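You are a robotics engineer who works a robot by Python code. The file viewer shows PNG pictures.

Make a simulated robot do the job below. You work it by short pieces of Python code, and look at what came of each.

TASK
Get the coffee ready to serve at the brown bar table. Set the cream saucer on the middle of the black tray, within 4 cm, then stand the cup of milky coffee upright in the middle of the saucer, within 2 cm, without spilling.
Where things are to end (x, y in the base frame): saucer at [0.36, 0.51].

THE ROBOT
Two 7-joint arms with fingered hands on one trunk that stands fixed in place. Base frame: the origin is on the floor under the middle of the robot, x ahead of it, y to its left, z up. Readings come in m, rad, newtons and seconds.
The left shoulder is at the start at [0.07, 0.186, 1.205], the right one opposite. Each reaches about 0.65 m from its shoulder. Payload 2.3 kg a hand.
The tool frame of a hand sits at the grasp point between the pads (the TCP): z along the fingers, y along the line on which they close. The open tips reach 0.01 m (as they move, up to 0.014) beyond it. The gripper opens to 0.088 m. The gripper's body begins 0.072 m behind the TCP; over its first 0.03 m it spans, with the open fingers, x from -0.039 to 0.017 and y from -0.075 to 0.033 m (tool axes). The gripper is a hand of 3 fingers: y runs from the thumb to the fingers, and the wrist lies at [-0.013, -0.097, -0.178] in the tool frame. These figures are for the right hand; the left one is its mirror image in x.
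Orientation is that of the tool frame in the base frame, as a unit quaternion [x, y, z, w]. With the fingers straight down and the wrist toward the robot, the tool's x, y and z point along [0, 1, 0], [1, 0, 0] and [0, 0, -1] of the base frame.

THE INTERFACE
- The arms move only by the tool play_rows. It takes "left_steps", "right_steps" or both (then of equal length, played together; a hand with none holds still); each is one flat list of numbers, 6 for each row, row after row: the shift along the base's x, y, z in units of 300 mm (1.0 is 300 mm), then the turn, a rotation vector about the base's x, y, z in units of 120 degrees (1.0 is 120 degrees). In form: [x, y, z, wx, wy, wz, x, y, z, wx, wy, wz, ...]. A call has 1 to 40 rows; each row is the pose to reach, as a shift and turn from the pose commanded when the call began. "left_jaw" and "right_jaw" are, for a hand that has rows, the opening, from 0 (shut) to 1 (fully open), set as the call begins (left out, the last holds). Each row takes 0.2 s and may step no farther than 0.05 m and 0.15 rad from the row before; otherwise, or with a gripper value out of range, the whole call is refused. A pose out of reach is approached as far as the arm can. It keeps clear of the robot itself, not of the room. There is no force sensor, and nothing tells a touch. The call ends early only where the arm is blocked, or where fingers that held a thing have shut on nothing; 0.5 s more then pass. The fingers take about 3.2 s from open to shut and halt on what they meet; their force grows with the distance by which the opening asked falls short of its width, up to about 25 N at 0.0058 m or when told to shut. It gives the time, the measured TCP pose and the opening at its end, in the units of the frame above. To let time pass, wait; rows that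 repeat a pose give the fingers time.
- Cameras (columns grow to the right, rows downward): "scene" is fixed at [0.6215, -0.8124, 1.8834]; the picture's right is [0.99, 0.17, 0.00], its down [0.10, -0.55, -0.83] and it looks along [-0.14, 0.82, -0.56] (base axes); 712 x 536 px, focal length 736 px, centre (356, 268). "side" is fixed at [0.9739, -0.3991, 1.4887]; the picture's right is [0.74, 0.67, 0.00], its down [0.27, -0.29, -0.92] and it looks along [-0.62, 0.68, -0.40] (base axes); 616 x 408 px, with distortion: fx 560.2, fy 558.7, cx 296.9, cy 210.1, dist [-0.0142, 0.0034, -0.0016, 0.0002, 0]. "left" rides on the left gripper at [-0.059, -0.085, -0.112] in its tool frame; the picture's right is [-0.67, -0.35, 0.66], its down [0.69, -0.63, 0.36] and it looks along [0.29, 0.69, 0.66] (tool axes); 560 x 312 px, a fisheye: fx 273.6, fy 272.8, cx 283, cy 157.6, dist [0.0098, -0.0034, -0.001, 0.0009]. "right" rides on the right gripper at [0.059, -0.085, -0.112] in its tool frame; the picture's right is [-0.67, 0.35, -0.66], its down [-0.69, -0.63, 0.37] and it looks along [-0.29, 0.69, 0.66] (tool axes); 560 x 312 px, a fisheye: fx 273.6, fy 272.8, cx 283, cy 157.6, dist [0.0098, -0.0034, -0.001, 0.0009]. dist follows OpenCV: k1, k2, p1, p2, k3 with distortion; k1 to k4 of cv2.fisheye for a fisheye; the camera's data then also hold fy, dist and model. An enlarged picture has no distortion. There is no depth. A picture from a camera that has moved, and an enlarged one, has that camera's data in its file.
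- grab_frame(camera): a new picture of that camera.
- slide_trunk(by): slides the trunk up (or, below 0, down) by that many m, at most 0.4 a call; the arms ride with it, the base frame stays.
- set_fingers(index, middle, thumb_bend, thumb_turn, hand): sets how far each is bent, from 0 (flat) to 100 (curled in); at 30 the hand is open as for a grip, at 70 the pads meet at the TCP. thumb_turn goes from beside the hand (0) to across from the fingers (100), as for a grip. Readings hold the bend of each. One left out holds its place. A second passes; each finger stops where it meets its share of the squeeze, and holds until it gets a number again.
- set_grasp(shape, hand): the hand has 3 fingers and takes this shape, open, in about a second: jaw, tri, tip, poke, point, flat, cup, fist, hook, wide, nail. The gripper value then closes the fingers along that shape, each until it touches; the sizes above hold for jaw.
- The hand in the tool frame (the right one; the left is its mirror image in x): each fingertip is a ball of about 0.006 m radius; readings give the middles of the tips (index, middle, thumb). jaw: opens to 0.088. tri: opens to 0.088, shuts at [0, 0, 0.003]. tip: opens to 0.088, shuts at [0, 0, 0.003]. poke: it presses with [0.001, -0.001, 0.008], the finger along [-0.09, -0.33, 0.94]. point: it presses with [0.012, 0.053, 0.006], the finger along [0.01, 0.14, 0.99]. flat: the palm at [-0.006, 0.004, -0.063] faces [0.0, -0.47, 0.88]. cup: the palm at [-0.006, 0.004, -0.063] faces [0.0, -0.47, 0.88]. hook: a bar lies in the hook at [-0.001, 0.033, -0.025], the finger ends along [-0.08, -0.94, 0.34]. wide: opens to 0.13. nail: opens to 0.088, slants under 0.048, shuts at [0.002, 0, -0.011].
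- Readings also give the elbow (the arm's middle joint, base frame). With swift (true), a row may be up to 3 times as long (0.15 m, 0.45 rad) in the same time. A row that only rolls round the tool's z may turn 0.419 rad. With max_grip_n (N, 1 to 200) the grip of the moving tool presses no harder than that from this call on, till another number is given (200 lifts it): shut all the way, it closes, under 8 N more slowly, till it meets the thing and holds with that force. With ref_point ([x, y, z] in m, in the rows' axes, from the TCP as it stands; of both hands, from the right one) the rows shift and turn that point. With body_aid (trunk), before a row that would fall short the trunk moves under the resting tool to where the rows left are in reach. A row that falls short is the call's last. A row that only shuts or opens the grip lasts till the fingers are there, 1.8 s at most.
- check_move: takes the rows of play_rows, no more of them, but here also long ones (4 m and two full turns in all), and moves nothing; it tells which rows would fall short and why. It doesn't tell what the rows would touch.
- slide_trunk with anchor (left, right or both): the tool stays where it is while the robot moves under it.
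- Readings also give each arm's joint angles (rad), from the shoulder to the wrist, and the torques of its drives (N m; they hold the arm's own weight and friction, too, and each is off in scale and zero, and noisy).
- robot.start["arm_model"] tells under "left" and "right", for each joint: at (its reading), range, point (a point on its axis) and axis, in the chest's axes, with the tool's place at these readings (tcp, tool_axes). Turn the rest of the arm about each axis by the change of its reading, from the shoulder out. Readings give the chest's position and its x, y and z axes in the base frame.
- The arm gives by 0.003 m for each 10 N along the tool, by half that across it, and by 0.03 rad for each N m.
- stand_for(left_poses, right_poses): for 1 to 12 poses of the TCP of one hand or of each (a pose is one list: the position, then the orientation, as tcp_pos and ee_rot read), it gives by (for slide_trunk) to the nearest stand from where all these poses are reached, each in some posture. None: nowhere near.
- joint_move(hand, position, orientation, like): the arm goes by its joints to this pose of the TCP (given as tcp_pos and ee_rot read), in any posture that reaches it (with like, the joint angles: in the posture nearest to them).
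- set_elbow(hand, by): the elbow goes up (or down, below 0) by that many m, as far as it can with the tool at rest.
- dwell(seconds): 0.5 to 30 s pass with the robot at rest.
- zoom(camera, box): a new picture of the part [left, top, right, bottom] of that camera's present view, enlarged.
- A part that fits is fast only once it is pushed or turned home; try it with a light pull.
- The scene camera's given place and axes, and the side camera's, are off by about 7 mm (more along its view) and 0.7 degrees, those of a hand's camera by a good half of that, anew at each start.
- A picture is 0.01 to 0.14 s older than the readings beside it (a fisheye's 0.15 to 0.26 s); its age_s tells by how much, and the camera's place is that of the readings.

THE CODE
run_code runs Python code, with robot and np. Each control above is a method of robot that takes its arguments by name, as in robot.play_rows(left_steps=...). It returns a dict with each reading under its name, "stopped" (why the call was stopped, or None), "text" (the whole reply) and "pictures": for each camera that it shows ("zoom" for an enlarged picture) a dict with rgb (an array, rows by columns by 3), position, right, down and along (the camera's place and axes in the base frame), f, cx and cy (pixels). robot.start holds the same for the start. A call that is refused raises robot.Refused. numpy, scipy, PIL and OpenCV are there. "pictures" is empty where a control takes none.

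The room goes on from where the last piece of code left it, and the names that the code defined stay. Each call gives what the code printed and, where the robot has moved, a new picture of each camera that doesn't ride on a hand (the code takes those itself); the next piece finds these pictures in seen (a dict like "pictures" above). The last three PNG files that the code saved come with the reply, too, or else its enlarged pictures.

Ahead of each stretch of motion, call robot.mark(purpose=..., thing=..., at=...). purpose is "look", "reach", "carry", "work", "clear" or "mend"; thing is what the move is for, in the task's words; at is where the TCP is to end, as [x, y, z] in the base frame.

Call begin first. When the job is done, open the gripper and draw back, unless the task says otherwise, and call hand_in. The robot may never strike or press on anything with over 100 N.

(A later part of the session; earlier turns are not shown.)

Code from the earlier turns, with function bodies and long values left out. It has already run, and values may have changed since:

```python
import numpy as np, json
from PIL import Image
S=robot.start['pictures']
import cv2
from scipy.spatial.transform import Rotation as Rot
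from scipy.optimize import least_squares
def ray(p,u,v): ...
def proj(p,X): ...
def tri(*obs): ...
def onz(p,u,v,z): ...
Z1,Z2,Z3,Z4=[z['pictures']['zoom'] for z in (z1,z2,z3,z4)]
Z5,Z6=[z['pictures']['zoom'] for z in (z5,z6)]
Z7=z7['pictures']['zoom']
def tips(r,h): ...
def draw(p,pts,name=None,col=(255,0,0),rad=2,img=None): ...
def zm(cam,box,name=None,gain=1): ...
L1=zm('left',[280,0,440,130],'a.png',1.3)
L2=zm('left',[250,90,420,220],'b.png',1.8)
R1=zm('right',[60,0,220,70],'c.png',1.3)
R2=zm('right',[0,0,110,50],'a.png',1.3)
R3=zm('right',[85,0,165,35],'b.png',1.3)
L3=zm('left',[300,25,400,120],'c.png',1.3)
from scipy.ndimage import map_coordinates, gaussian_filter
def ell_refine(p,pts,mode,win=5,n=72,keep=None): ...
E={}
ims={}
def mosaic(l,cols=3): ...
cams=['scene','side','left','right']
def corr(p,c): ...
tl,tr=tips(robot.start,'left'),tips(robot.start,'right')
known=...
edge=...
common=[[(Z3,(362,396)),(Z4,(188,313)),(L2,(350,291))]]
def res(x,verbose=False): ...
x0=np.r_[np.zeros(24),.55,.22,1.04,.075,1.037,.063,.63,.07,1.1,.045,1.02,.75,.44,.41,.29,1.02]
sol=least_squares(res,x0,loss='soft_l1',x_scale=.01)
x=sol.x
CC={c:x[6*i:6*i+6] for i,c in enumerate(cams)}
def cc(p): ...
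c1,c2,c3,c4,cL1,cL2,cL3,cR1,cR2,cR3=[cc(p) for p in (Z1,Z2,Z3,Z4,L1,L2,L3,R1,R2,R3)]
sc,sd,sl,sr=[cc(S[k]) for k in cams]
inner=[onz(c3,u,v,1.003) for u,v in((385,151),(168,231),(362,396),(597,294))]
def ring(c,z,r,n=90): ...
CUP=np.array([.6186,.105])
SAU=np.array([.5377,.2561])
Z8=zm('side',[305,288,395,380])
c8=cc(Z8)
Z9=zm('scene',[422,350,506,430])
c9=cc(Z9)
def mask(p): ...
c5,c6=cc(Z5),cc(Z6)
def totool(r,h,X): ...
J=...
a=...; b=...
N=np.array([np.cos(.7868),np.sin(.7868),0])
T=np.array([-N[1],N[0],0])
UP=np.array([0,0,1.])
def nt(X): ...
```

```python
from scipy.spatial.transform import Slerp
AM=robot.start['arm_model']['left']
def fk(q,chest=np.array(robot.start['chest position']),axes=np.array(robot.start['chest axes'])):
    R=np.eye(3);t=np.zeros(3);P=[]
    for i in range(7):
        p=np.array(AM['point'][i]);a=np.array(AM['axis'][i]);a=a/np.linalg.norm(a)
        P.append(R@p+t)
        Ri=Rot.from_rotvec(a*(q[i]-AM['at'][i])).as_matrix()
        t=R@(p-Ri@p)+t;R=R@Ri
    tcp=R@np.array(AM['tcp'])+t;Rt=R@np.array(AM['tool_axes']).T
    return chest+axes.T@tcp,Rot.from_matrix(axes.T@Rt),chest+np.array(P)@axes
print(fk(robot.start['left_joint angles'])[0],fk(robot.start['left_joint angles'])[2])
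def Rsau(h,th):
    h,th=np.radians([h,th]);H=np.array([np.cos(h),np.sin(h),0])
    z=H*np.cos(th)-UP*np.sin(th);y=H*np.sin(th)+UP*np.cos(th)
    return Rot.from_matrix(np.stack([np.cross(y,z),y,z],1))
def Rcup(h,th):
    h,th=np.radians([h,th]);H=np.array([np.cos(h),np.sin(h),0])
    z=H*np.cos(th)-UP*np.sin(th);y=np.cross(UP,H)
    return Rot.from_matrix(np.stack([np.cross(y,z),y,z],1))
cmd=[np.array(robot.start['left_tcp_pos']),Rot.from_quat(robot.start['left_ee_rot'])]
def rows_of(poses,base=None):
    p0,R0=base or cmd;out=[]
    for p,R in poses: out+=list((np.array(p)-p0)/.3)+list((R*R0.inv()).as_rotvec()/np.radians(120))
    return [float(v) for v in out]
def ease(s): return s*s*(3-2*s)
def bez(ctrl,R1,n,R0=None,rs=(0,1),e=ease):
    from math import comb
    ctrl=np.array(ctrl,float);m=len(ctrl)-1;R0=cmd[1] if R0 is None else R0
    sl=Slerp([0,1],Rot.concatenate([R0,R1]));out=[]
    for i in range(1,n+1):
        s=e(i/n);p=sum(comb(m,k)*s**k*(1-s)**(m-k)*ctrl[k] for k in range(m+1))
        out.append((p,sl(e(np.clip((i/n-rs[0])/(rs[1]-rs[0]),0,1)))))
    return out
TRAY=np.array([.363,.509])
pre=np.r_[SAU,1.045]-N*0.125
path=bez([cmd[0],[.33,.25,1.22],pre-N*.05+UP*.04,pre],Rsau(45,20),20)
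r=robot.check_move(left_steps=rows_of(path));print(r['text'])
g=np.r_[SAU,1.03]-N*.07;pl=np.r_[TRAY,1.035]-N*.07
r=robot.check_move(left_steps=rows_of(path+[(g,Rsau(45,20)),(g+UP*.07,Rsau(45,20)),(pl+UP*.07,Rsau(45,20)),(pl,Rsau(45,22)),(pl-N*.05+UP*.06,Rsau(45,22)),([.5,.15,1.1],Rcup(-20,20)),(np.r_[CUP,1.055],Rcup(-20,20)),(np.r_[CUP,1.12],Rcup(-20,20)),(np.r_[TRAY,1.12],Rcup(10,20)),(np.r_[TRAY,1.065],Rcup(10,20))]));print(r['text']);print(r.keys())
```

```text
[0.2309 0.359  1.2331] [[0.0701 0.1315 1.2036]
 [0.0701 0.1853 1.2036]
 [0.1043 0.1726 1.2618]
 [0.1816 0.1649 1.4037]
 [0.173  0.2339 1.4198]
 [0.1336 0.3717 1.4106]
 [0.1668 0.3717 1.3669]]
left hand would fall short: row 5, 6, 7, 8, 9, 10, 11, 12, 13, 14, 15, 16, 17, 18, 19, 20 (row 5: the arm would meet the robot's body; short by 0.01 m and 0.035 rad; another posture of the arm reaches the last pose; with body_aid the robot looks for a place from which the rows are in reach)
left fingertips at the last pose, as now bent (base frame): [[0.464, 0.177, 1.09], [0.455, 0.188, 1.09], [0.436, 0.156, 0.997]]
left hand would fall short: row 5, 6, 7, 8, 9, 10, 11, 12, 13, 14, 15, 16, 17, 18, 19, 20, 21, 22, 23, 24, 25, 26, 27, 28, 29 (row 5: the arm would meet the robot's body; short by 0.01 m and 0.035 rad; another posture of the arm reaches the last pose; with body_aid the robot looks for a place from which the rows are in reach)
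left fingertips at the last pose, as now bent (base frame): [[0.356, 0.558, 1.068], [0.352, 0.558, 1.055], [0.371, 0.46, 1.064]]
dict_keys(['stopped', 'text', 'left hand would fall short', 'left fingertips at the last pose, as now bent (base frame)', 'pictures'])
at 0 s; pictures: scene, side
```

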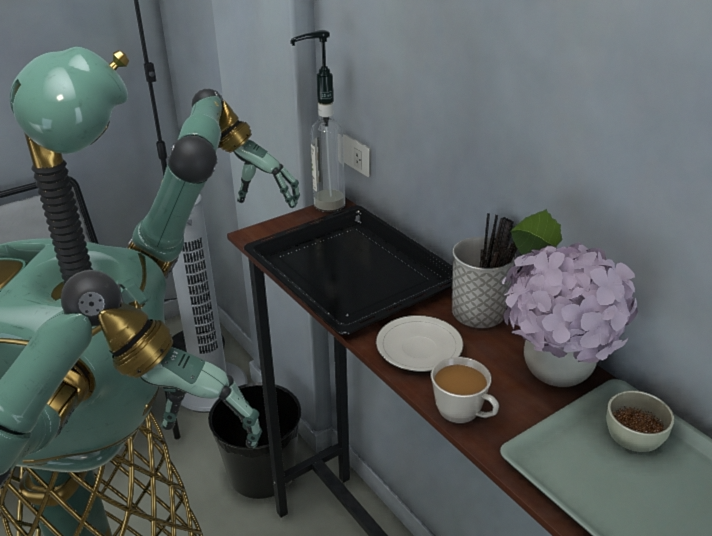

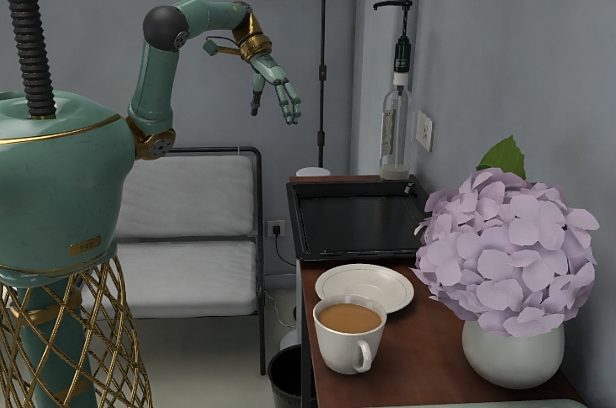

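```python
LO,HI=np.array(AM['range']).T
PT=np.array(AM['point']);AX=np.array(AM['axis']);AX/=np.linalg.norm(AX,axis=1)[:,None];AT=np.array(AM['at'])
KK=[np.array([[0,-a[2],a[1]],[a[2],0,-a[0]],[-a[1],a[0],0]]) for a in AX];K2=[k@k for k in KK]
TA=np.array(AM['tool_axes']).T;TC=np.array(AM['tcp']);CH=np.array([0.006,-0.001,1.205])
def fkf(q,ch=None):
    R=np.eye(3);t=(CH if ch is None else ch).copy();P=[];A=[]
    for i in range(7):
        P.append(R@PT[i]+t);A.append(R@AX[i]);d=q[i]-AT[i]
        Ri=np.eye(3)+np.sin(d)*KK[i]+(1-np.cos(d))*K2[i]
        t=R@(PT[i]-Ri@PT[i])+t;R=R@Ri
    return R@TC+t,R@TA,np.array(P),np.array(A)
def ik(p,R,q,it=80,ch=None):
    q=np.array(q,float);Rm=R.as_matrix()
    for _ in range(it):
        t,Rt,P,A=fkf(q,ch);e=np.r_[p-t,0.2*cv2.Rodrigues(Rm@Rt.T)[0].ravel()]
        if np.linalg.norm(e)<2e-4: break
        Jm=np.vstack([np.cross(A,t-P).T,0.2*A.T])
        dq=Jm.T@np.linalg.solve(Jm@Jm.T+1e-4*np.eye(6),e);dq*=min(1,0.4/np.abs(dq).max())
        q=np.clip(q+dq,LO,HI)
    return q,np.linalg.norm(e)
rng=np.random.default_rng(0)
def allik(p,R,n=150,ch=None):
    sols=[]
    for _ in range(n):
        q,e=ik(np.array(p),R,rng.uniform(LO,HI),ch=ch)
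        if e<5e-4 and all(np.abs(q-s).max()>.35 for s in sols): sols.append(q)
    return sorted(sols,key=lambda q:(np.sign(q[5]),q[0]))
q0=np.array(robot.start['left_joint angles'])
for name,p,R in(('start',cmd[0],cmd[1]),('pre',pre,Rsau(45,20)),('place',pl,Rsau(45,22)),('cup',np.r_[CUP,1.055],Rcup(-20,20)),('cupplace',np.r_[TRAY,1.065],Rcup(10,20))):
    print(name)
    for q in allik(p,R): print('  ',q.round(2),'elbow',fkf(q)[2][3].round(3),'margin',np.minimum(q-LO,HI-q).min().round(2))
```

```text
start
   [ 2.5  -0.16 -1.89  1.94  1.17 -1.79 -1.87] elbow [0.204 0.171 1.393] margin 0.21
   [ 2.97 -0.2  -1.44  1.94  0.86 -1.37 -1.61] elbow [0.114 0.162 1.43 ] margin 0.0
   [ 2.3  -0.07 -2.08  1.94 -1.86  2.01  1.19] elbow [0.236 0.189 1.367] margin 0.0
   [ 2.68 -0.2  -1.72  1.94 -2.08  1.62  1.36] elbow [0.172 0.163 1.411] margin 0.2
pre
   [ 0.3   0.09  2.32  1.66  1.55 -1.57  1.34] elbow [0.155 0.189 0.99 ] margin 0.24
   [ 0.58  0.27  1.94  1.66  1.86 -1.92  1.39] elbow [0.204 0.225 1.02 ] margin 0.09
   [ 0.14 -0.1   2.57  1.66 -1.82  1.31 -1.76] elbow [0.123 0.15  0.983] margin 0.0
   [ 0.67  0.29  1.83  1.66 -1.18  2.01 -1.72] elbow [0.217 0.23  1.031] margin 0.0
place
   [-0.56  1.6   2.55  2.12  2.29 -1.9   2.45] elbow [0.085 0.415 1.189] margin 0.01
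   [-0.32 -0.12 -2.31  2.12  0.3  -0.01  3.  ] elbow [0.016 0.175 0.982] margin 0.0
   [-0.32 -0.12 -2.31  2.12  0.02 -0.01 -3.  ] elbow [0.017 0.175 0.982] margin 0.0
   [-0.31 -0.13 -2.3   2.12 -0.74 -0.02 -2.25] elbow [0.018 0.173 0.982] margin 0.26
   [-0.28 -0.15 -2.28  2.12 -1.33 -0.05 -1.68] elbow [0.024 0.168 0.981] margin 0.25
   [ 0.11  1.59  1.89  2.12  2.27 -1.88  2.44] elbow [0.082 0.415 1.187] margin 0.12
   [ 0.75 -0.37 -1.26  2.12 -1.87 -1.15 -1.74] elbow [0.219 0.123 1.039] margin 0.03
   [ 1.45  1.6   0.57  2.12  2.25 -1.86  2.42] elbow [0.076 0.415 1.185] margin 0.15
   [ 1.47  0.23 -0.55  2.12 -2.4  -2.01 -2.25] elbow [0.29  0.25  1.164] margin 0.0
   [ 2.    1.79  0.14  2.12  2.13 -1.69  2.29] elbow [0.041 0.41  1.165] margin 0.31
   [ 2.35  2.57  0.37  2.12  1.79 -0.89  1.97] elbow [-0.045  0.317  1.057] margin 0.0
   [ 2.97  1.55 -0.97  2.12  2.28 -1.89  2.44] elbow [0.083 0.415 1.188] margin 0.0
   [-0.58  0.19 -2.57  2.12 -1.5   0.43 -1.28] elbow [-0.032  0.241  1.007] margin 0.0
   [-0.33 -0.11 -2.32  2.12 -2.3   0.02 -0.68] elbow [0.014 0.177 0.982] margin 0.24
   [-0.32  1.59  2.32  2.12 -0.86  1.89 -0.7 ] elbow [0.083 0.415 1.188] margin 0.12
   [-0.32 -0.12 -2.31  2.12 -2.86  0.01 -0.12] elbow [0.016 0.175 0.982] margin 0.0
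   [-0.31 -0.12 -2.31  2.12  2.77  0.01  0.52] elbow [0.017 0.174 0.982] margin 0.09
   [-0.3  -0.14 -2.29  2.12  2.01  0.03  1.27] elbow [0.021 0.171 0.981] margin 0.26
   [ 0.16 -0.38 -1.84  2.12  1.45  0.57  1.57] elbow [0.115 0.121 0.988] margin 0.02
   [ 0.34  1.59  1.66  2.12 -0.87  1.88 -0.71] elbow [0.081 0.415 1.187] margin 0.13
   [ 0.75  1.59  1.26  2.12 -0.87  1.88 -0.71] elbow [0.08  0.415 1.186] margin 0.13
   [ 0.93 -0.3  -1.07  2.12  1.2   1.34  1.34] elbow [0.247 0.138 1.063] margin 0.11
   [ 1.38  0.09 -0.64  2.12  0.87  1.88  1.02] elbow [0.291 0.221 1.143] margin 0.13
   [ 1.42  1.6   0.59  2.12 -0.89  1.86 -0.72] elbow [0.076 0.415 1.185] margin 0.15
   [ 1.81  1.64  0.23  2.12 -0.92  1.83 -0.75] elbow [0.068 0.414 1.18 ] margin 0.18
   [ 2.04  1.41 -0.14  2.12 -0.74  2.01 -0.58] elbow [0.113 0.412 1.2  ] margin 0.0
   [ 2.35  2.57  0.37  2.12 -1.36  0.89 -1.17] elbow [-0.045  0.317  1.057] margin 0.0
   [ 2.48  1.54 -0.49  2.12 -0.85  1.9  -0.69] elbow [0.086 0.415 1.189] margin 0.1
   [ 2.97  1.55 -0.97  2.12 -0.86  1.89 -0.7 ] elbow [0.083 0.415 1.188] margin 0.0
cup
   [ 0.88  0.15  2.3   1.26  2.71 -1.17  2.54] elbow [0.26  0.203 1.072] margin 0.15
   [ 1.59  0.23  1.06  1.26 -2.82 -1.22 -2.94] elbow [0.3   0.218 1.197] margin 0.05
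   [ 1.9  -0.21  0.22  1.26 -2.3  -0.89 -2.38] elbow [0.29  0.133 1.257] margin 0.19
   [ 0.77  0.02  2.57  1.26 -0.6   1.08 -0.79] elbow [0.246 0.177 1.054] margin 0.0
   [ 1.06  0.26  1.96  1.26 -0.22  1.24 -0.38] elbow [0.275 0.224 1.103] margin 0.61
   [ 1.27  0.3   1.6   1.26 -0.01  1.27 -0.15] elbow [0.288 0.232 1.139] margin 0.7
   [1.61 0.21 1.01 1.26 0.35 1.21 0.23] elbow [0.301 0.215 1.202] margin 0.61
   [ 1.88 -0.14  0.33  1.26  0.77  0.95  0.69] elbow [0.294 0.147 1.254] margin 0.27
   [ 1.92 -0.4  -0.05  1.26  0.98  0.72  0.94] elbow [0.279 0.098 1.256] margin 0.0
cupplace
   [-0.99  1.06 -2.35  2.11 -0.08  1.   -0.31] elbow [-0.     0.393  1.137] margin 0.17
   [-0.82  2.57  2.41  2.11 -0.09  1.22  1.59] elbow [0.218 0.323 1.317] margin 0.0
   [-0.41  0.64 -2.42  2.11  0.02  0.98 -1.03] elbow [0.019 0.334 1.037] margin 0.14
   [-0.29  2.14  2.39  2.11 -0.14  1.14  0.94] elbow [0.119 0.387 1.306] margin 0.17
   [-0.08  0.34 -2.31  2.11  0.09  1.01 -1.57] elbow [0.072 0.277 0.994] margin 0.26
   [ 0.16  0.15 -2.17  2.11  0.13  1.04 -1.93] elbow [0.121 0.239 0.987] margin 0.4
   [ 0.43  1.91  1.99  2.11 -0.15  1.08  0.49] elbow [0.058 0.409 1.259] margin 0.41
   [ 0.68 -0.08 -1.8   2.11  0.15  1.13 -2.62] elbow [0.222 0.189 1.03 ] margin 0.32
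   [ 1.01 -0.12 -1.56  2.11  0.13  1.18 -3.  ] elbow [0.267 0.181 1.082] margin 0.0
   [ 1.05  1.87  1.52  2.11 -0.14  1.06  0.26] elbow [0.033 0.411 1.226] margin 0.41
   [ 1.25 -0.09 -1.37  2.11  0.1   1.21  3.  ] elbow [0.29  0.187 1.129] margin 0.0
   [ 1.43  1.89  1.24  2.11 -0.13  1.04  0.11] elbow [0.02  0.41  1.204] margin 0.41
   [ 1.69  0.08 -1.05  2.11  0.03  1.24  2.46] elbow [0.299 0.223 1.222] margin 0.41
   [ 1.84  1.97  0.95  2.11 -0.11  1.02 -0.09] elbow [0.008 0.404 1.172] margin 0.41
   [ 2.    0.29 -0.87  2.11 -0.03  1.24  2.05] elbow [0.273 0.268 1.281] margin 0.41
   [ 2.3   0.56 -0.74  2.11 -0.09  1.22  1.61] elbow [0.222 0.32  1.316] margin 0.41
   [ 2.55  2.34  0.7   2.11 -0.02  0.98 -0.76] elbow [0.004 0.36  1.071] margin 0.22
   [ 2.68  0.89 -0.71  2.11 -0.13  1.17  1.11] elbow [0.146 0.373 1.316] margin 0.28
   [ 2.8   2.56  0.73  2.11  0.03  0.98 -1.13] elbow [0.027 0.323 1.026] margin 0.0
at 0 s; pictures: none, as the robot has not moved
```

```python
def Hd(h): return np.array([np.cos(np.radians(h)),np.sin(np.radians(h)),0])
for h in (10,20,25,30,35):
    p=np.r_[SAU,1.035]-Hd(h)*0.11
    print('pick',h)
    for q in allik(p,Rsau(h,20),60):
        if q[5]>0: print('  ',q.round(2),'elbow',fkf(q)[2][3].round(3),'margin',np.minimum(q-LO,HI-q).min().round(2))
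h=22;pre=np.r_[SAU,1.045]-Hd(h)*0.115
qp,e=ik(pre,Rsau(h,20),[.8,.5,1.6,1.7,-1,1.7,-1.3]);print(qp,e)
jp=[]
for s in np.linspace(0,1,21)[1:]:
    t,Rt,P,A=fkf(q0+(qp-q0)*s);jp.append((t,Rot.from_matrix(Rt)));print(round(s,2),t.round(3),Rt[:,2].round(2),Rt[:,1].round(2),'el',P[3].round(2),'wr',P[5].round(2))
print(robot.check_move(left_steps=rows_of(jp))['text'])
for ctrl,rs in(([[.40,.33,1.2],[.42,.22,1.12]],(0,1)),([[.36,.33,1.15],[.40,.21,1.09]],(0,1)),([[.36,.33,1.12],[.40,.21,1.09]],(0.2,1)),([[.45,.36,1.22],[.42,.22,1.12]],(0,.9))):
    path=bez([cmd[0],*ctrl,pre],Rsau(h,20),22,rs=rs)
    print(ctrl,robot.check_move(left_steps=rows_of(path))['text'])
```

```text
pick 10
   [-0.12  0.87  2.56  2.12 -1.38  1.03 -1.25] elbow [0.073 0.352 1.046] margin 0.01
   [ 0.22  1.05  2.11  2.12 -1.27  1.3  -1.18] elbow [0.112 0.375 1.08 ] margin 0.4
   [ 0.6   1.11  1.65  2.12 -1.19  1.49 -1.11] elbow [0.143 0.381 1.105] margin 0.4
   [ 1.49  0.82  0.52  2.12 -0.82  2.01 -0.78] elbow [0.235 0.345 1.172] margin 0.0
   [ 2.97  2.33 -0.5   2.12 -1.41  0.95 -1.27] elbow [0.064 0.343 1.038] margin 0.0
pick 20
   [ 0.44  0.87  1.88  2.08 -1.19  1.58 -1.39] elbow [0.15  0.346 1.059] margin 0.43
   [ 0.83  0.89  1.41  2.08 -1.04  1.82 -1.27] elbow [0.19  0.348 1.093] margin 0.19
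   [ 1.14  0.81  1.04  2.08 -0.87  2.01 -1.13] elbow [0.224 0.338 1.122] margin 0.0
pick 25
   [ 0.04  0.51  2.43  2.02 -1.42  1.23 -1.6 ] elbow [0.099 0.285 0.999] margin 0.13
   [ 0.4   0.73  1.97  2.02 -1.22  1.6  -1.51] elbow [0.153 0.322 1.038] margin 0.4
   [ 0.98  0.75  1.27  2.02 -0.91  2.01 -1.28] elbow [0.22  0.325 1.097] margin 0.0
   [ 1.71 -0.38 -0.05  2.03  0.91  2.01  0.33] elbow [0.286 0.101 1.211] margin 0.0
pick 30
   [ 0.09  0.39  2.42  1.95 -1.47  1.29 -1.67] elbow [0.11  0.259 0.99 ] margin 0.15
   [ 0.43  0.61  1.97  1.95 -1.24  1.68 -1.58] elbow [0.164 0.299 1.027] margin 0.33
   [ 0.86  0.66  1.45  1.95 -0.96  2.01 -1.41] elbow [0.218 0.307 1.075] margin 0.0
   [ 1.73 -0.36  0.06  1.95  0.96  2.01  0.2 ] elbow [0.287 0.103 1.216] margin 0.0
pick 35
   [ 0.04  0.15  2.57  1.85 -1.65  1.17 -1.71] elbow [0.102 0.206 0.978] margin 0.0
   [ 0.59  0.53  1.82  1.85 -1.16  1.86 -1.59] elbow [0.194 0.282 1.035] margin 0.15
   [ 1.73 -0.4   0.11  1.85  1.06  1.97  0.1 ] elbow [0.283 0.095 1.217] margin 0.0
[ 0.739   0.8583  1.5505  2.1173 -1.0707  1.8112 -1.3893] 3.955602961435086e-06
0.05 [0.26  0.346 1.193] [-0.06 -0.05 -1.  ] [ 0.98 -0.21 -0.05] el [0.21 0.18 1.39] wr [0.18 0.39 1.37]
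0.1 [0.279 0.325 1.15 ] [-0.1  -0.12 -0.99] [ 0.91 -0.4  -0.05] el [0.23 0.19 1.38] wr [0.21 0.4  1.33]
0.15 [0.291 0.299 1.109] [-0.13 -0.19 -0.97] [ 0.83 -0.56 -0.  ] el [0.24 0.2  1.36] wr [0.24 0.4  1.28]
0.2 [0.297 0.269 1.072] [-0.15 -0.29 -0.95] [ 0.74 -0.66  0.09] el [0.26 0.21 1.34] wr [0.26 0.39 1.23]
0.25 [0.298 0.234 1.04 ] [-0.14 -0.39 -0.91] [ 0.66 -0.72  0.21] el [0.27 0.22 1.32] wr [0.27 0.38 1.18]
0.3 [0.296 0.198 1.016] [-0.12 -0.51 -0.85] [ 0.6  -0.73  0.34] el [0.28 0.23 1.29] wr [0.27 0.36 1.13]
0.35 [0.293 0.162 0.999] [-0.08 -0.62 -0.78] [ 0.54 -0.69  0.48] el [0.29 0.24 1.27] wr [0.27 0.34 1.09]
0.4 [0.291 0.127 0.99 ] [-0.02 -0.71 -0.7 ] [ 0.5  -0.61  0.61] el [0.29 0.25 1.25] wr [0.26 0.32 1.05]
0.45 [0.292 0.096 0.988] [ 0.07 -0.79 -0.61] [ 0.48 -0.51  0.72] el [0.29 0.26 1.23] wr [0.25 0.29 1.02]
0.5 [0.296 0.069 0.991] [ 0.17 -0.84 -0.51] [ 0.45 -0.39  0.8 ] el [0.29 0.26 1.2 ] wr [0.23 0.26 1.  ]
0.55 [0.305 0.05  0.998] [ 0.3  -0.86 -0.42] [ 0.43 -0.27  0.86] el [0.29 0.27 1.18] wr [0.22 0.23 0.99]
0.6 [0.318 0.038 1.008] [ 0.44 -0.84 -0.34] [ 0.4  -0.16  0.9 ] el [0.28 0.28 1.17] wr [0.21 0.21 0.98]
0.65 [0.334 0.034 1.018] [ 0.57 -0.77 -0.27] [ 0.37 -0.06  0.93] el [0.27 0.29 1.15] wr [0.21 0.18 0.97]
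0.7 [0.353 0.038 1.027] [ 0.7  -0.67 -0.23] [0.34 0.02 0.94] el [0.26 0.29 1.13] wr [0.2  0.16 0.97]
0.75 [0.372 0.051 1.035] [ 0.82 -0.54 -0.22] [0.31 0.08 0.95] el [0.25 0.3  1.12] wr [0.2  0.15 0.98]
0.8 [0.391 0.072 1.04 ] [ 0.9  -0.37 -0.22] [0.28 0.12 0.95] el [0.24 0.31 1.11] wr [0.21 0.14 0.98]
0.85 [0.407 0.1   1.043] [ 0.95 -0.2  -0.24] [0.27 0.14 0.95] el [0.23 0.32 1.1 ] wr [0.21 0.13 0.99]
0.9 [0.42  0.134 1.044] [ 0.96 -0.01 -0.27] [0.27 0.14 0.95] el [0.21 0.33 1.09] wr [0.22 0.13 1.  ]
0.95 [0.428 0.172 1.045] [ 0.93  0.18 -0.31] [0.29 0.14 0.95] el [0.2  0.34 1.08] wr [0.23 0.14 1.01]
1.0 [0.431 0.213 1.045] [ 0.87  0.35 -0.34] [0.32 0.13 0.94] el [0.18 0.34 1.08] wr [0.24 0.15 1.01]
every row is in reach
left fingertips at the last pose, as now bent (base frame): [[0.448, 0.216, 1.09], [0.444, 0.229, 1.09], [0.414, 0.207, 0.997]]
[[0.4, 0.33, 1.2], [0.42, 0.22, 1.12]] left hand would fall short: row 8, 9, 10, 11, 12, 13, 14, 15, 16, 17, 18, 19, 20, 21, 22 (row 8: the arm would meet the robot's body; short by 0.023 m and 0.07 rad; another posture of the arm reaches the last pose; with body_aid the robot looks for a place from which the rows are in reach)
left fingertips at the last pose, as now bent (base frame): [[0.448, 0.216, 1.09], [0.444, 0.229, 1.09], [0.414, 0.207, 0.997]]
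[[0.36, 0.33, 1.15], [0.4, 0.21, 1.09]] left hand would fall short: row 9, 10, 11, 12, 13, 14, 15, 16, 17, 18, 19, 20, 21, 22 (row 9: joint 4 at its end (1 is at the shoulder); short by 0.025 m and 0.087 rad; another posture of the arm reaches the last pose; with body_aid the robot looks for a place from which the rows are in reach)
left fingertips at the last pose, as now bent (base frame): [[0.448, 0.216, 1.09], [0.444, 0.229, 1.09], [0.414, 0.207, 0.997]]
[[0.36, 0.33, 1.12], [0.4, 0.21, 1.09]] left hand would fall short: row 11, 12, 13, 14, 15, 16, 17, 18, 19, 20, 21, 22 (row 11: joint 4 at its end (1 is at the shoulder); short by 0.021 m and 0.105 rad; another posture of the arm reaches the last pose; with body_aid the robot looks for a place from which the rows are in reach)
left fingertips at the last pose, as now bent (base frame): [[0.448, 0.216, 1.09], [0.444, 0.229, 1.09], [0.414, 0.207, 0.997]]
[[0.45, 0.36, 1.22], [0.42, 0.22, 1.12]] left hand would fall short: row 10, 11, 12, 13, 14, 15, 16, 17, 18, 19, 20, 21, 22 (row 10: the arm would meet the robot's body; short by 0.011 m and 0.052 rad; another posture of the arm reaches the last pose; with body_aid the robot looks for a place from which the rows are in reach)
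left fingertips at the last pose, as now bent (base frame): [[0.448, 0.216, 1.09], [0.444, 0.229, 1.09], [0.414, 0.207, 0.997]]
at 0 s; pictures: scene, side
```

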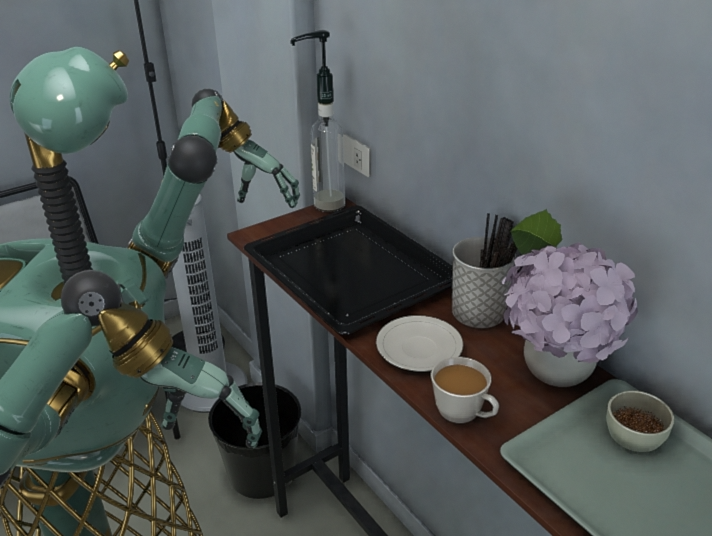

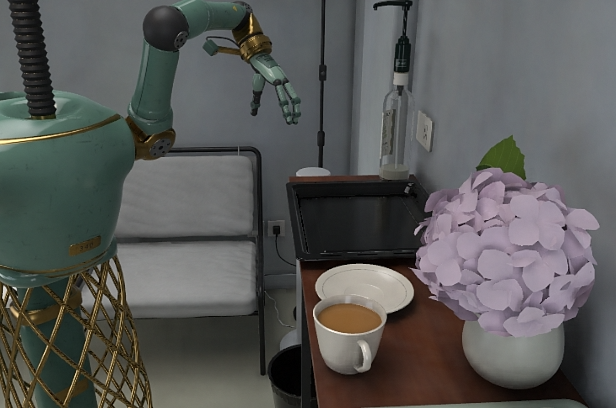

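```python
W=np.array([.013,-.097,-.178]);A7=np.array([0,.606,.7955])
def seg(a,b,r,n=6): return [np.r_[np.array(a)*(1-s)+np.array(b)*s,r] for s in np.linspace(0,1,n)]
def handmodel(ft):
    i,m,t=[np.array(f) for f in ft];L=[]
    iM=np.array([-.0096,.0243,-.068]);mM=np.array([.0075,.0285,-.0693]);tB=np.array([-.0121,-.0244,-.0826])
    L+=seg(iM,iM+(i-iM)*.82,.0075)+[np.r_[i,.006]]
    mP=(mM+m)/2+[0,.014,.002];L+=seg(mM,mP,.008)+seg(mP,m,.006)
    L+=seg(tB,tB+(t-tB)*.4,.012)+seg(tB+(t-tB)*.4,tB+(t-tB)*.8,.0085)+[np.r_[t,.0065]]
    L+=seg([0,.018,-.074],[0,-.05,-.115],.015)+seg([.022,.018,-.08],[.024,-.05,-.115],.015)
    u=np.array([1,0,0]);v=np.cross(A7,u)
    for s in(.065,.04,.01):
        for a in np.linspace(0,2*np.pi,12,endpoint=False): L.append(np.r_[W+A7*s+.03*(np.cos(a)*u+np.sin(a)*v),.007])
    L.append(np.r_[-.061,-.09,-.117,.02])
    return np.array(L)
def sdbox(P,lo,hi):
    d=np.maximum(np.array(lo)-P,P-np.array(hi));return np.linalg.norm(np.maximum(d,0),axis=1)+np.minimum(d.max(1),0)
def sdcyl(P,c,r,z0,z1):
    d=np.stack([np.hypot(P[:,0]-c[0],P[:,1]-c[1])-r,np.maximum(z0-P[:,2],P[:,2]-z1)],1);return np.linalg.norm(np.maximum(d,0),axis=1)+np.minimum(d.max(1),0)
OBJ={'saucer':(SAU,.08,1.0,1.021),'cup':(CUP,.048,1.0,1.081),'pot':((.641,.407),.062,1.0,1.23),'flowers':((.775,.19),.115,1.09,1.32),'vase':((.78,.22),.065,1.0,1.1),'bottle':((.285,.755),.045,1.0,1.42)}
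def dists(P):
    Q=np.stack([P@N-.4651,P@T,P[:,2]],1)
    D={'table':sdbox(Q,[0,-1.1,.98],[.335,.365,1.001]),'wall':.34-Q[:,0]}
    D['tray']=np.min([sdbox(Q,[-.012,-.102,1.0],[.008,.302,1.024]),sdbox(Q,[.296,-.102,1],[.316,.302,1.024]),sdbox(Q,[-.012,-.102,1],[.316,-.073,1.024]),sdbox(Q,[-.012,.273,1],[.316,.302,1.024])],0)
    for k,o in OBJ.items(): D[k]=sdcyl(P,*o)
    return D
def clearance(path,ft,show=True):
    Hm=handmodel(ft);best={}
    for j,(p,R) in enumerate(path):
        for k,d in dists(p+R.apply(Hm[:,:3])).items():
            dd=d-Hm[:,3];m=dd.min()
            if k not in best or m<best[k][0]: best[k]=(round(float(m),4),j,Hm[dd.argmin(),:3].round(3).tolist())
    if show: print({k:v for k,v in best.items() if v[0]<.08})
    return best
def steps(path,base=None):
    l=[tuple(base or cmd)]+list(path)
    return round(max(np.linalg.norm(b[0]-a[0]) for a,b in zip(l,l[1:])),4),round(max((b[1]*a[1].inv()).magnitude() for a,b in zip(l,l[1:])),3)
FT=robot.start['left_fingertips']
h1=24;Rp=Rsau(h1,20);pre=np.r_[SAU,1.045]-Hd(h1)*0.12
w0=cmd[0]+cmd[1].apply(W);w1=pre+Rp.apply(W)
cands={}
for k,(ctrl,rs) in enumerate(((([.29,.40,1.30],[.24,.25,1.10]),(0,1)),(([.29,.40,1.28],[.22,.25,1.08]),(0.1,1)),(([.27,.42,1.26],[.2,.28,1.05]),(0.05,1)),(([.32,.36,1.30],[.24,.2,1.10]),(0.1,1)))):
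    wp=bez([w0,*ctrl,w1],Rp,22,rs=rs);path=[(w-R.apply(W),R) for w,R in wp];cands[k]=path
    print(k,steps(path),robot.check_move(left_steps=rows_of(path))['text'][:200]);clearance(path,FT)
    print(np.array([p for p,R in path])[1::3].round(3).tolist())
```

```text
0 (np.float64(0.0274), 0.087) every row is in reach
left fingertips at the last pose, as now bent (base frame): [[0.445, 0.21, 1.09], [0.44, 0.224, 1.09], [0.411, 0.201, 0.997]]
{'table': (0.0019, 16, [-0.0, -0.05, 0.001]), 'tray': (-0.0063, 14, [-0.0, -0.05, 0.001]), 'saucer': (0.0389, 15, [-0.0, -0.05, 0.001])}
[[0.25, 0.363, 1.229], [0.312, 0.373, 1.203], [0.381, 0.368, 1.161], [0.425, 0.338, 1.112], [0.439, 0.291, 1.073], [0.436, 0.244, 1.052], [0.43, 0.214, 1.045]]
1 (np.float64(0.029), 0.097) every row is in reach
left fingertips at the last pose, as now bent (base frame): [[0.445, 0.21, 1.09], [0.44, 0.224, 1.09], [0.411, 0.201, 0.997]]
{'table': (-0.0053, 14, [-0.0, -0.05, 0.001]), 'tray': (-0.0151, 13, [-0.0, -0.05, 0.001]), 'saucer': (0.0471, 16, [-0.0, -0.05, 0.001])}
[[0.245, 0.361, 1.225], [0.296, 0.366, 1.186], [0.362, 0.36, 1.131], [0.408, 0.331, 1.079], [0.428, 0.287, 1.047], [0.43, 0.242, 1.038], [0.428, 0.213, 1.043]]
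2 (np.float64(0.0285), 0.092) left hand would fall short: row 22 (row 22: joint 2, 6 at its end (1 is at the shoulder); short by 0.003 m and 0.017 rad; another posture of the arm reaches the last pose; with body_aid the robot look
{'table': (-0.0151, 14, [-0.0, -0.05, 0.001]), 'tray': (-0.0151, 14, [-0.002, -0.045, -0.016]), 'saucer': (0.0436, 15, [-0.005, 0.048, 0.002])}
[[0.245, 0.363, 1.225], [0.296, 0.377, 1.184], [0.357, 0.378, 1.125], [0.398, 0.354, 1.07], [0.416, 0.306, 1.037], [0.423, 0.253, 1.032], [0.427, 0.216, 1.041]]
3 (np.float64(0.0305), 0.097) every row is in reach
left fingertips at the last pose, as now bent (base frame): [[0.445, 0.21, 1.09], [0.44, 0.224, 1.09], [0.411, 0.201, 0.997]]
{'table': (0.0074, 15, [-0.0, -0.05, 0.001]), 'tray': (0.0043, 13, [-0.0, -0.05, 0.001]), 'saucer': (0.0414, 14, [-0.0, -0.05, 0.001])}
[[0.247, 0.358, 1.227], [0.305, 0.352, 1.193], [0.379, 0.333, 1.144], [0.427, 0.297, 1.094], [0.442, 0.257, 1.059], [0.437, 0.226, 1.045], [0.43, 0.21, 1.044]]
at 0 s; pictures: scene, side
```

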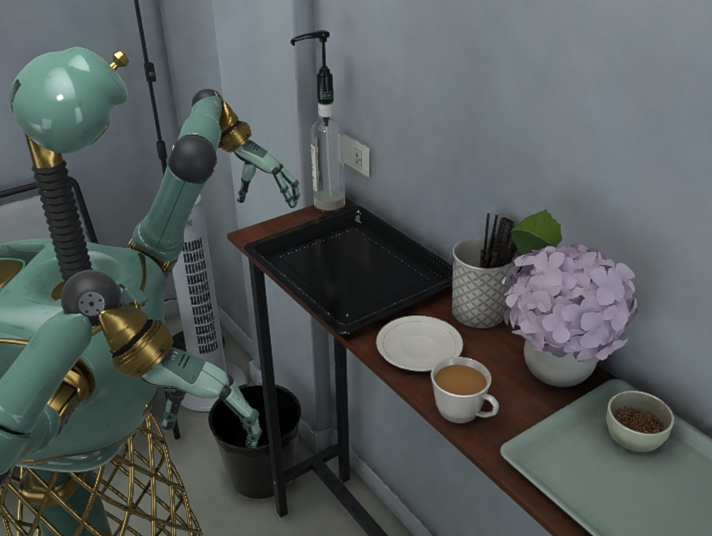

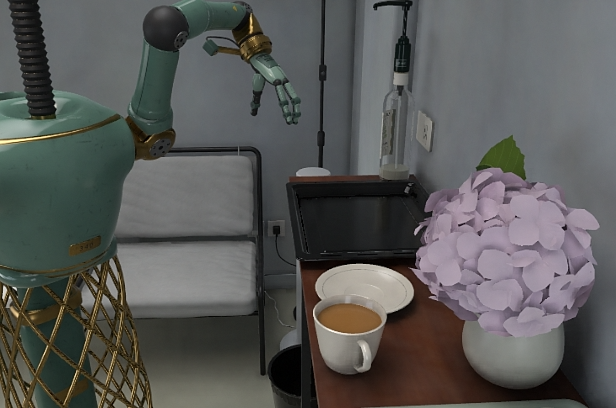

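```python
FT35=[[-.005,.021,.005],[.009,.021,.005],[0,-.022,.005]]
h1=24;Rp=Rsau(h1,20);pre=np.r_[SAU,1.045]-Hd(h1)*0.12;w1=pre+Rp.apply(W)
def lin(a,b,n):
    sl=Slerp([0,1],Rot.concatenate([a[1],b[1]]));return [(np.array(a[0])+(np.array(b[0])-a[0])*i/n,sl(i/n)) for i in range(1,n+1)]
for k,(ctrl,rs) in enumerate(((([.32,.35,1.33],[.24,.17,1.13]),(0.05,1)),(([.33,.33,1.33],[.24,.16,1.12]),(0.05,1)))):
    wp=bez([w0,*ctrl,w1],Rp,18,rs=rs);path=[(w-R.apply(W),R) for w,R in wp];cands[k]=path
    print(k,steps(path),robot.check_move(left_steps=rows_of(path))['text'][:200]);clearance(path,FT35)
    print(np.array([p for p,R in path])[1::2].round(3).tolist())
    for h2 in (35,42):
        g=(np.r_[SAU,1.03]-Hd(h1)*.068,Rp);R2_=Rsau(h2,24);pl=(np.r_[TRAY,1.034]-Hd(h2)*.068,R2_)
        seq=path+[g,(g[0]+UP*.08,Rp)]+lin((g[0]+UP*.08,Rp),(pl[0]+UP*.08,R2_),4)+[pl,(pl[0]-Hd(h2)*.03+UP*.012,R2_)]
        seq+=lin(seq[-1],([.53,.14,1.10],Rcup(-20,20)),5)+[(np.r_[CUP,1.055],Rcup(-20,20))]
        seq+=lin((np.r_[CUP,1.12],Rcup(-20,20)),(np.r_[TRAY,1.12],Rcup(10,20)),4)+[(np.r_[TRAY,1.065],Rcup(10,20))]
        print(h2,len(seq),robot.check_move(left_steps=rows_of(seq))['text'].split('\n')[0])
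```

```text
0 (np.float64(0.0353), 0.113) left hand would fall short: row 9, 10, 11, 12, 13, 14, 15, 16, 17, 18 (row 9: the arm would meet the robot's body; short by 0.029 m and 0.105 rad; another posture of the arm reaches the last pose; wit
{'table': (0.0221, 17, [0.0, -0.022, 0.005]), 'tray': (0.0443, 13, [-0.002, -0.022, -0.013]), 'saucer': (0.0316, 13, [0.0, -0.022, 0.005])}
[[0.255, 0.358, 1.227], [0.31, 0.351, 1.209], [0.372, 0.334, 1.181], [0.418, 0.304, 1.145], [0.44, 0.268, 1.108], [0.443, 0.237, 1.078], [0.437, 0.217, 1.058], [0.43, 0.209, 1.048], [0.428, 0.207, 1.045]]
35 37 left hand would fall short: row 9, 10, 11, 12, 13, 14, 15, 16, 17, 18, 19, 20, 21, 22, 23, 24, 25, 26, 27, 28, 29, 30, 31, 32, 33, 34, 35, 36 (row 9: the arm would meet the robot's body; short by 0.029 m and 0.105 rad; another posture of the arm reaches the last pose; with body_aid the robot looks for a place from which the rows are in reach)
42 37 left hand would fall short: row 9, 10, 11, 12, 13, 14, 15, 16, 17, 18, 19, 20, 21, 22, 23, 24, 25, 26, 27, 28, 29, 30, 31, 32, 33, 34, 35, 36 (row 9: the arm would meet the robot's body; short by 0.029 m and 0.105 rad; another posture of the arm reaches the last pose; with body_aid the robot looks for a place from which the rows are in reach)
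1 (np.float64(0.0366), 0.113) left hand would fall short: row 8, 9, 10, 11, 12, 13, 14, 15, 16, 17, 18 (row 8: the arm would meet the robot's body; short by 0.007 m and 0.017 rad; another posture of the arm reaches the last pose; 
{'table': (0.0221, 17, [0.0, -0.022, 0.005]), 'tray': (0.0465, 13, [-0.002, -0.022, -0.013]), 'saucer': (0.0313, 12, [0.0, -0.022, 0.005])}
[[0.256, 0.356, 1.227], [0.313, 0.345, 1.209], [0.376, 0.324, 1.179], [0.422, 0.292, 1.142], [0.443, 0.258, 1.104], [0.445, 0.229, 1.074], [0.437, 0.213, 1.055], [0.431, 0.208, 1.047], [0.428, 0.207, 1.045]]
35 37 left hand would fall short: row 8, 9, 10, 11, 12, 13, 14, 15, 16, 17, 18, 19, 20, 21, 22, 23, 24, 25, 26, 27, 28, 29, 30, 31, 32, 33, 34, 35 (row 8: the arm would meet the robot's body; short by 0.007 m and 0.017 rad; another posture of the arm reaches the last pose; with body_aid the robot looks for a place from which the rows are in reach)
42 37 left hand would fall short: row 8, 9, 10, 11, 12, 13, 14, 15, 16, 17, 18, 19, 20, 21, 22, 23, 24, 25, 26, 27, 28, 29, 30, 31, 32, 33, 34, 35 (row 8: the arm would meet the robot's body; short by 0.007 m and 0.017 rad; another posture of the arm reaches the last pose; with body_aid the robot looks for a place from which the rows are in reach)
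at 0 s; pictures: scene, side
```

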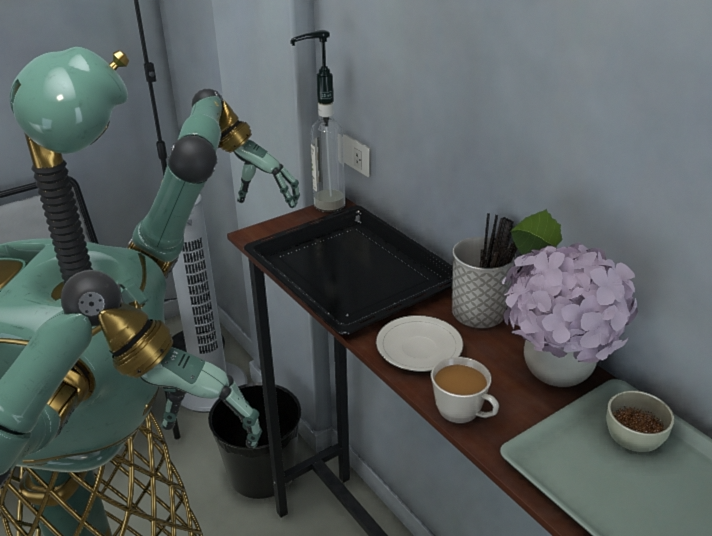

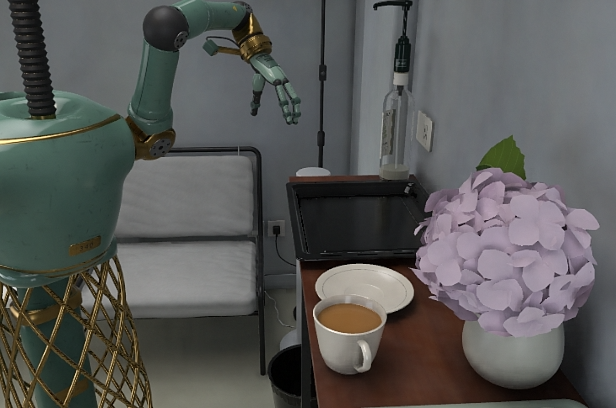

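```python
def track(path,q,base=None,ch=None):
    prev=tuple(base or cmd);Q=[];Em=0
    for ps in path:
        n=max(1,int(np.linalg.norm(ps[0]-prev[0])/.015),int((ps[1]*prev[1].inv()).magnitude()/.06))
        for p,R in lin(prev,ps,n): q,e=ik(p,R,q,ch=ch);Em=max(Em,e)
        Q.append(q);prev=ps
    return np.array(Q),Em
def rest(h2=38):
    g=(np.r_[SAU,1.03]-Hd(h1)*.068,Rp);R2_=Rsau(h2,24);pl=(np.r_[TRAY,1.034]-Hd(h2)*.068,R2_)
    seq=[g,(g[0]+UP*.08,Rp)]+lin((g[0]+UP*.08,Rp),(pl[0]+UP*.08,R2_),3)+[pl,(pl[0]-Hd(h2)*.03+UP*.012,R2_)]
    seq+=lin(seq[-1],([.53,.14,1.10],Rcup(-20,20)),3)+[(np.r_[CUP,1.055],Rcup(-20,20))]
    seq+=lin((np.r_[CUP,1.12],Rcup(-20,20)),(np.r_[TRAY,1.12],Rcup(10,20)),3)+[(np.r_[TRAY,1.065],Rcup(10,20))]
    return seq
print('joint',track(jp,q0)[0][-1],robot.check_move(left_steps=rows_of(jp+rest()))['text'].split('\n')[0])
for k,(ctrl,rs,yaw) in enumerate(((([.29,.40,1.30],[.24,.25,1.10]),(0,1),0),(([.29,.40,1.30],[.24,.25,1.10]),(0,1),-20),(([.29,.42,1.30],[.26,.28,1.10]),(0,1),-30),(([.27,.44,1.28],[.26,.32,1.08]),(0,1),-40),(([.24,.47,1.28],[.24,.36,1.10]),(0,1),-40))):
    wp=bez([w0,*ctrl,w1],Rp,20,rs=rs);path=[]
    for i,(w,R) in enumerate(wp):
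        R=Rot.from_rotvec(UP*np.radians(yaw)*np.sin(np.pi*ease((i+1)/20)))*R;path.append((w-R.apply(W),R))
    cands[k]=path;Q,em=track(path,q0)
    print(k,steps(path),Q[-1].round(2),round(em,4),robot.check_move(left_steps=rows_of(path+rest()))['text'].split('\n')[0]);clearance(path,FT35)
    print(np.array([p for p,R in path])[1::2].round(3).tolist())
```

```text
joint [ 1.0591  0.8121  1.1702  2.1174 -0.9107  2.0071 -1.2532] every row is in reach
0 (np.float64(0.0303), 0.096) [ 1.74 -0.4  -0.04  2.11  0.95  2.01  0.39] 0.0088 every row is in reach
{'table': (0.0178, 16, [0.0, -0.022, 0.005]), 'tray': (0.015, 13, [0.0, -0.022, 0.005]), 'saucer': (0.0238, 14, [0.0, -0.022, 0.005])}
[[0.253, 0.364, 1.228], [0.298, 0.371, 1.21], [0.35, 0.373, 1.182], [0.396, 0.363, 1.148], [0.425, 0.338, 1.112], [0.438, 0.305, 1.082], [0.439, 0.268, 1.061], [0.434, 0.237, 1.049], [0.43, 0.215, 1.046], [0.428, 0.207, 1.045]]
1 (np.float64(0.0322), 0.11) [ 1.74 -0.4  -0.04  2.11  0.95  2.01  0.39] 0.0088 every row is in reach
{'table': (0.0199, 16, [0.0, -0.022, 0.005]), 'tray': (0.0406, 13, [-0.003, -0.023, -0.02]), 'saucer': (0.0236, 14, [0.0, -0.022, 0.005])}
[[0.253, 0.361, 1.228], [0.297, 0.358, 1.21], [0.348, 0.343, 1.182], [0.393, 0.312, 1.148], [0.425, 0.275, 1.112], [0.442, 0.244, 1.082], [0.446, 0.225, 1.061], [0.44, 0.215, 1.049], [0.432, 0.209, 1.046], [0.428, 0.207, 1.045]]
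2 (np.float64(0.0332), 0.129) [ 1.74 -0.4  -0.04  2.11  0.95  2.01  0.39] 0.0088 every row is in reach
{'table': (0.0189, 16, [0.0, -0.022, 0.005]), 'tray': (0.0467, 18, [-0.002, -0.022, -0.013]), 'saucer': (0.0185, 14, [0.0, -0.022, 0.005])}
[[0.253, 0.361, 1.228], [0.296, 0.357, 1.21], [0.347, 0.339, 1.182], [0.391, 0.304, 1.148], [0.424, 0.264, 1.112], [0.446, 0.232, 1.082], [0.454, 0.217, 1.061], [0.447, 0.211, 1.049], [0.434, 0.209, 1.046], [0.428, 0.207, 1.045]]
3 (np.float64(0.0331), 0.15) [ 0.96  0.78  1.29  2.11 -0.96  2.01 -1.34] 0.006 every row is in reach
{'table': (0.0148, 15, [0.0, -0.022, 0.005]), 'tray': (0.0348, 11, [-0.002, -0.022, -0.013]), 'saucer': (0.0176, 14, [0.0, -0.022, 0.005])}
[[0.251, 0.361, 1.227], [0.289, 0.357, 1.205], [0.334, 0.337, 1.172], [0.372, 0.3, 1.134], [0.403, 0.257, 1.097], [0.431, 0.226, 1.068], [0.449, 0.213, 1.051], [0.448, 0.211, 1.044], [0.435, 0.209, 1.044], [0.428, 0.207, 1.045]]
4 (np.float64(0.0303), 0.15) [ 0.96  0.78  1.29  2.11 -0.96  2.01 -1.34] 0.0004 every row is in reach
{'table': (0.0177, 16, [0.0, -0.022, 0.005]), 'tray': (0.0256, 12, [0.0, -0.022, 0.005]), 'saucer': (0.0214, 15, [0.0, -0.022, 0.005])}
[[0.248, 0.363, 1.227], [0.281, 0.366, 1.205], [0.32, 0.353, 1.174], [0.353, 0.323, 1.139], [0.384, 0.284, 1.105], [0.415, 0.251, 1.077], [0.438, 0.232, 1.059], [0.442, 0.222, 1.049], [0.434, 0.212, 1.046], [0.428, 0.207, 1.045]]
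at 0 s; pictures: scene, side
```

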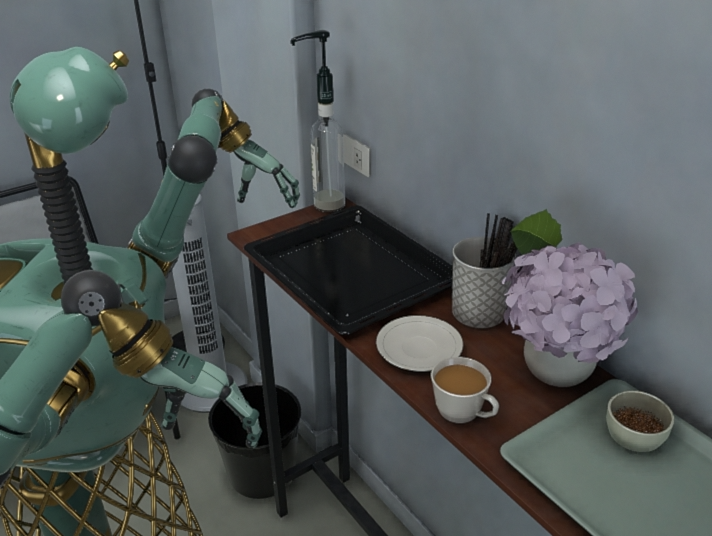

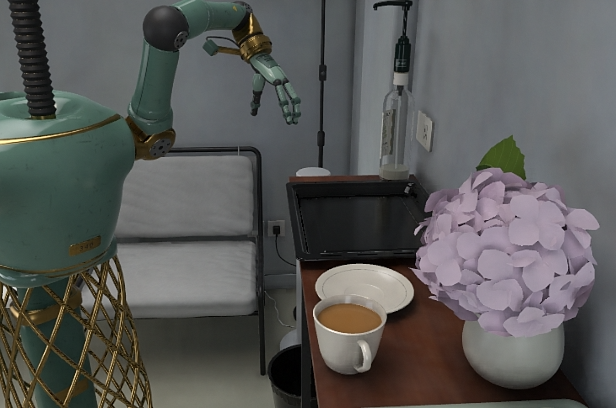

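```python
for k,(ctrl,yaw) in enumerate(((([.25,.47,1.28],[.21,.33,1.11]),-40),(([.25,.47,1.28],[.20,.32,1.10]),-42))):
    wp=bez([w0,*ctrl,w1],Rp,22);path=[]
    for i,(w,R) in enumerate(wp):
        R=Rot.from_rotvec(UP*np.radians(yaw)*np.sin(np.pi*ease((i+1)/22)))*R;path.append((w-R.apply(W),R))
    cands[k]=path;Q,em=track(path,q0)
    print(k,steps(path),Q[-1].round(2),Q[:,3].max(),round(em,4),robot.check_move(left_steps=rows_of(path+rest()))['text'].split('\n')[0]);clearance(path,FT35)
    print(np.array([p for p,R in path])[1::2].round(3).tolist())
```

```text
0 (np.float64(0.0275), 0.138) [ 0.96  0.78  1.29  2.11 -0.96  2.01 -1.34] 2.3869344743820324 0.0003 every row is in reach
{'table': (0.0212, 19, [0.0, -0.022, 0.005]), 'tray': (0.0292, 13, [0.0, -0.022, 0.005]), 'saucer': (0.0308, 17, [0.0, -0.022, 0.005])}
[[0.247, 0.363, 1.228], [0.276, 0.365, 1.21], [0.311, 0.356, 1.184], [0.341, 0.33, 1.154], [0.365, 0.292, 1.123], [0.389, 0.255, 1.096], [0.414, 0.229, 1.074], [0.431, 0.218, 1.059], [0.435, 0.213, 1.05], [0.431, 0.209, 1.046], [0.428, 0.207, 1.045]]
1 (np.float64(0.0283), 0.142) [ 0.96  0.78  1.29  2.11 -0.96  2.01 -1.34] 2.4052970468155643 0.0002 every row is in reach
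{'table': (0.0214, 19, [0.0, -0.022, 0.005]), 'tray': (0.0297, 13, [0.0, -0.022, 0.005]), 'saucer': (0.0336, 18, [0.0, -0.022, 0.005])}
[[0.247, 0.362, 1.228], [0.276, 0.364, 1.21], [0.309, 0.353, 1.183], [0.337, 0.324, 1.152], [0.358, 0.284, 1.12], [0.382, 0.245, 1.091], [0.408, 0.22, 1.069], [0.427, 0.21, 1.055], [0.433, 0.209, 1.048], [0.43, 0.208, 1.045], [0.428, 0.207, 1.045]]
at 0 s; pictures: scene, side
```

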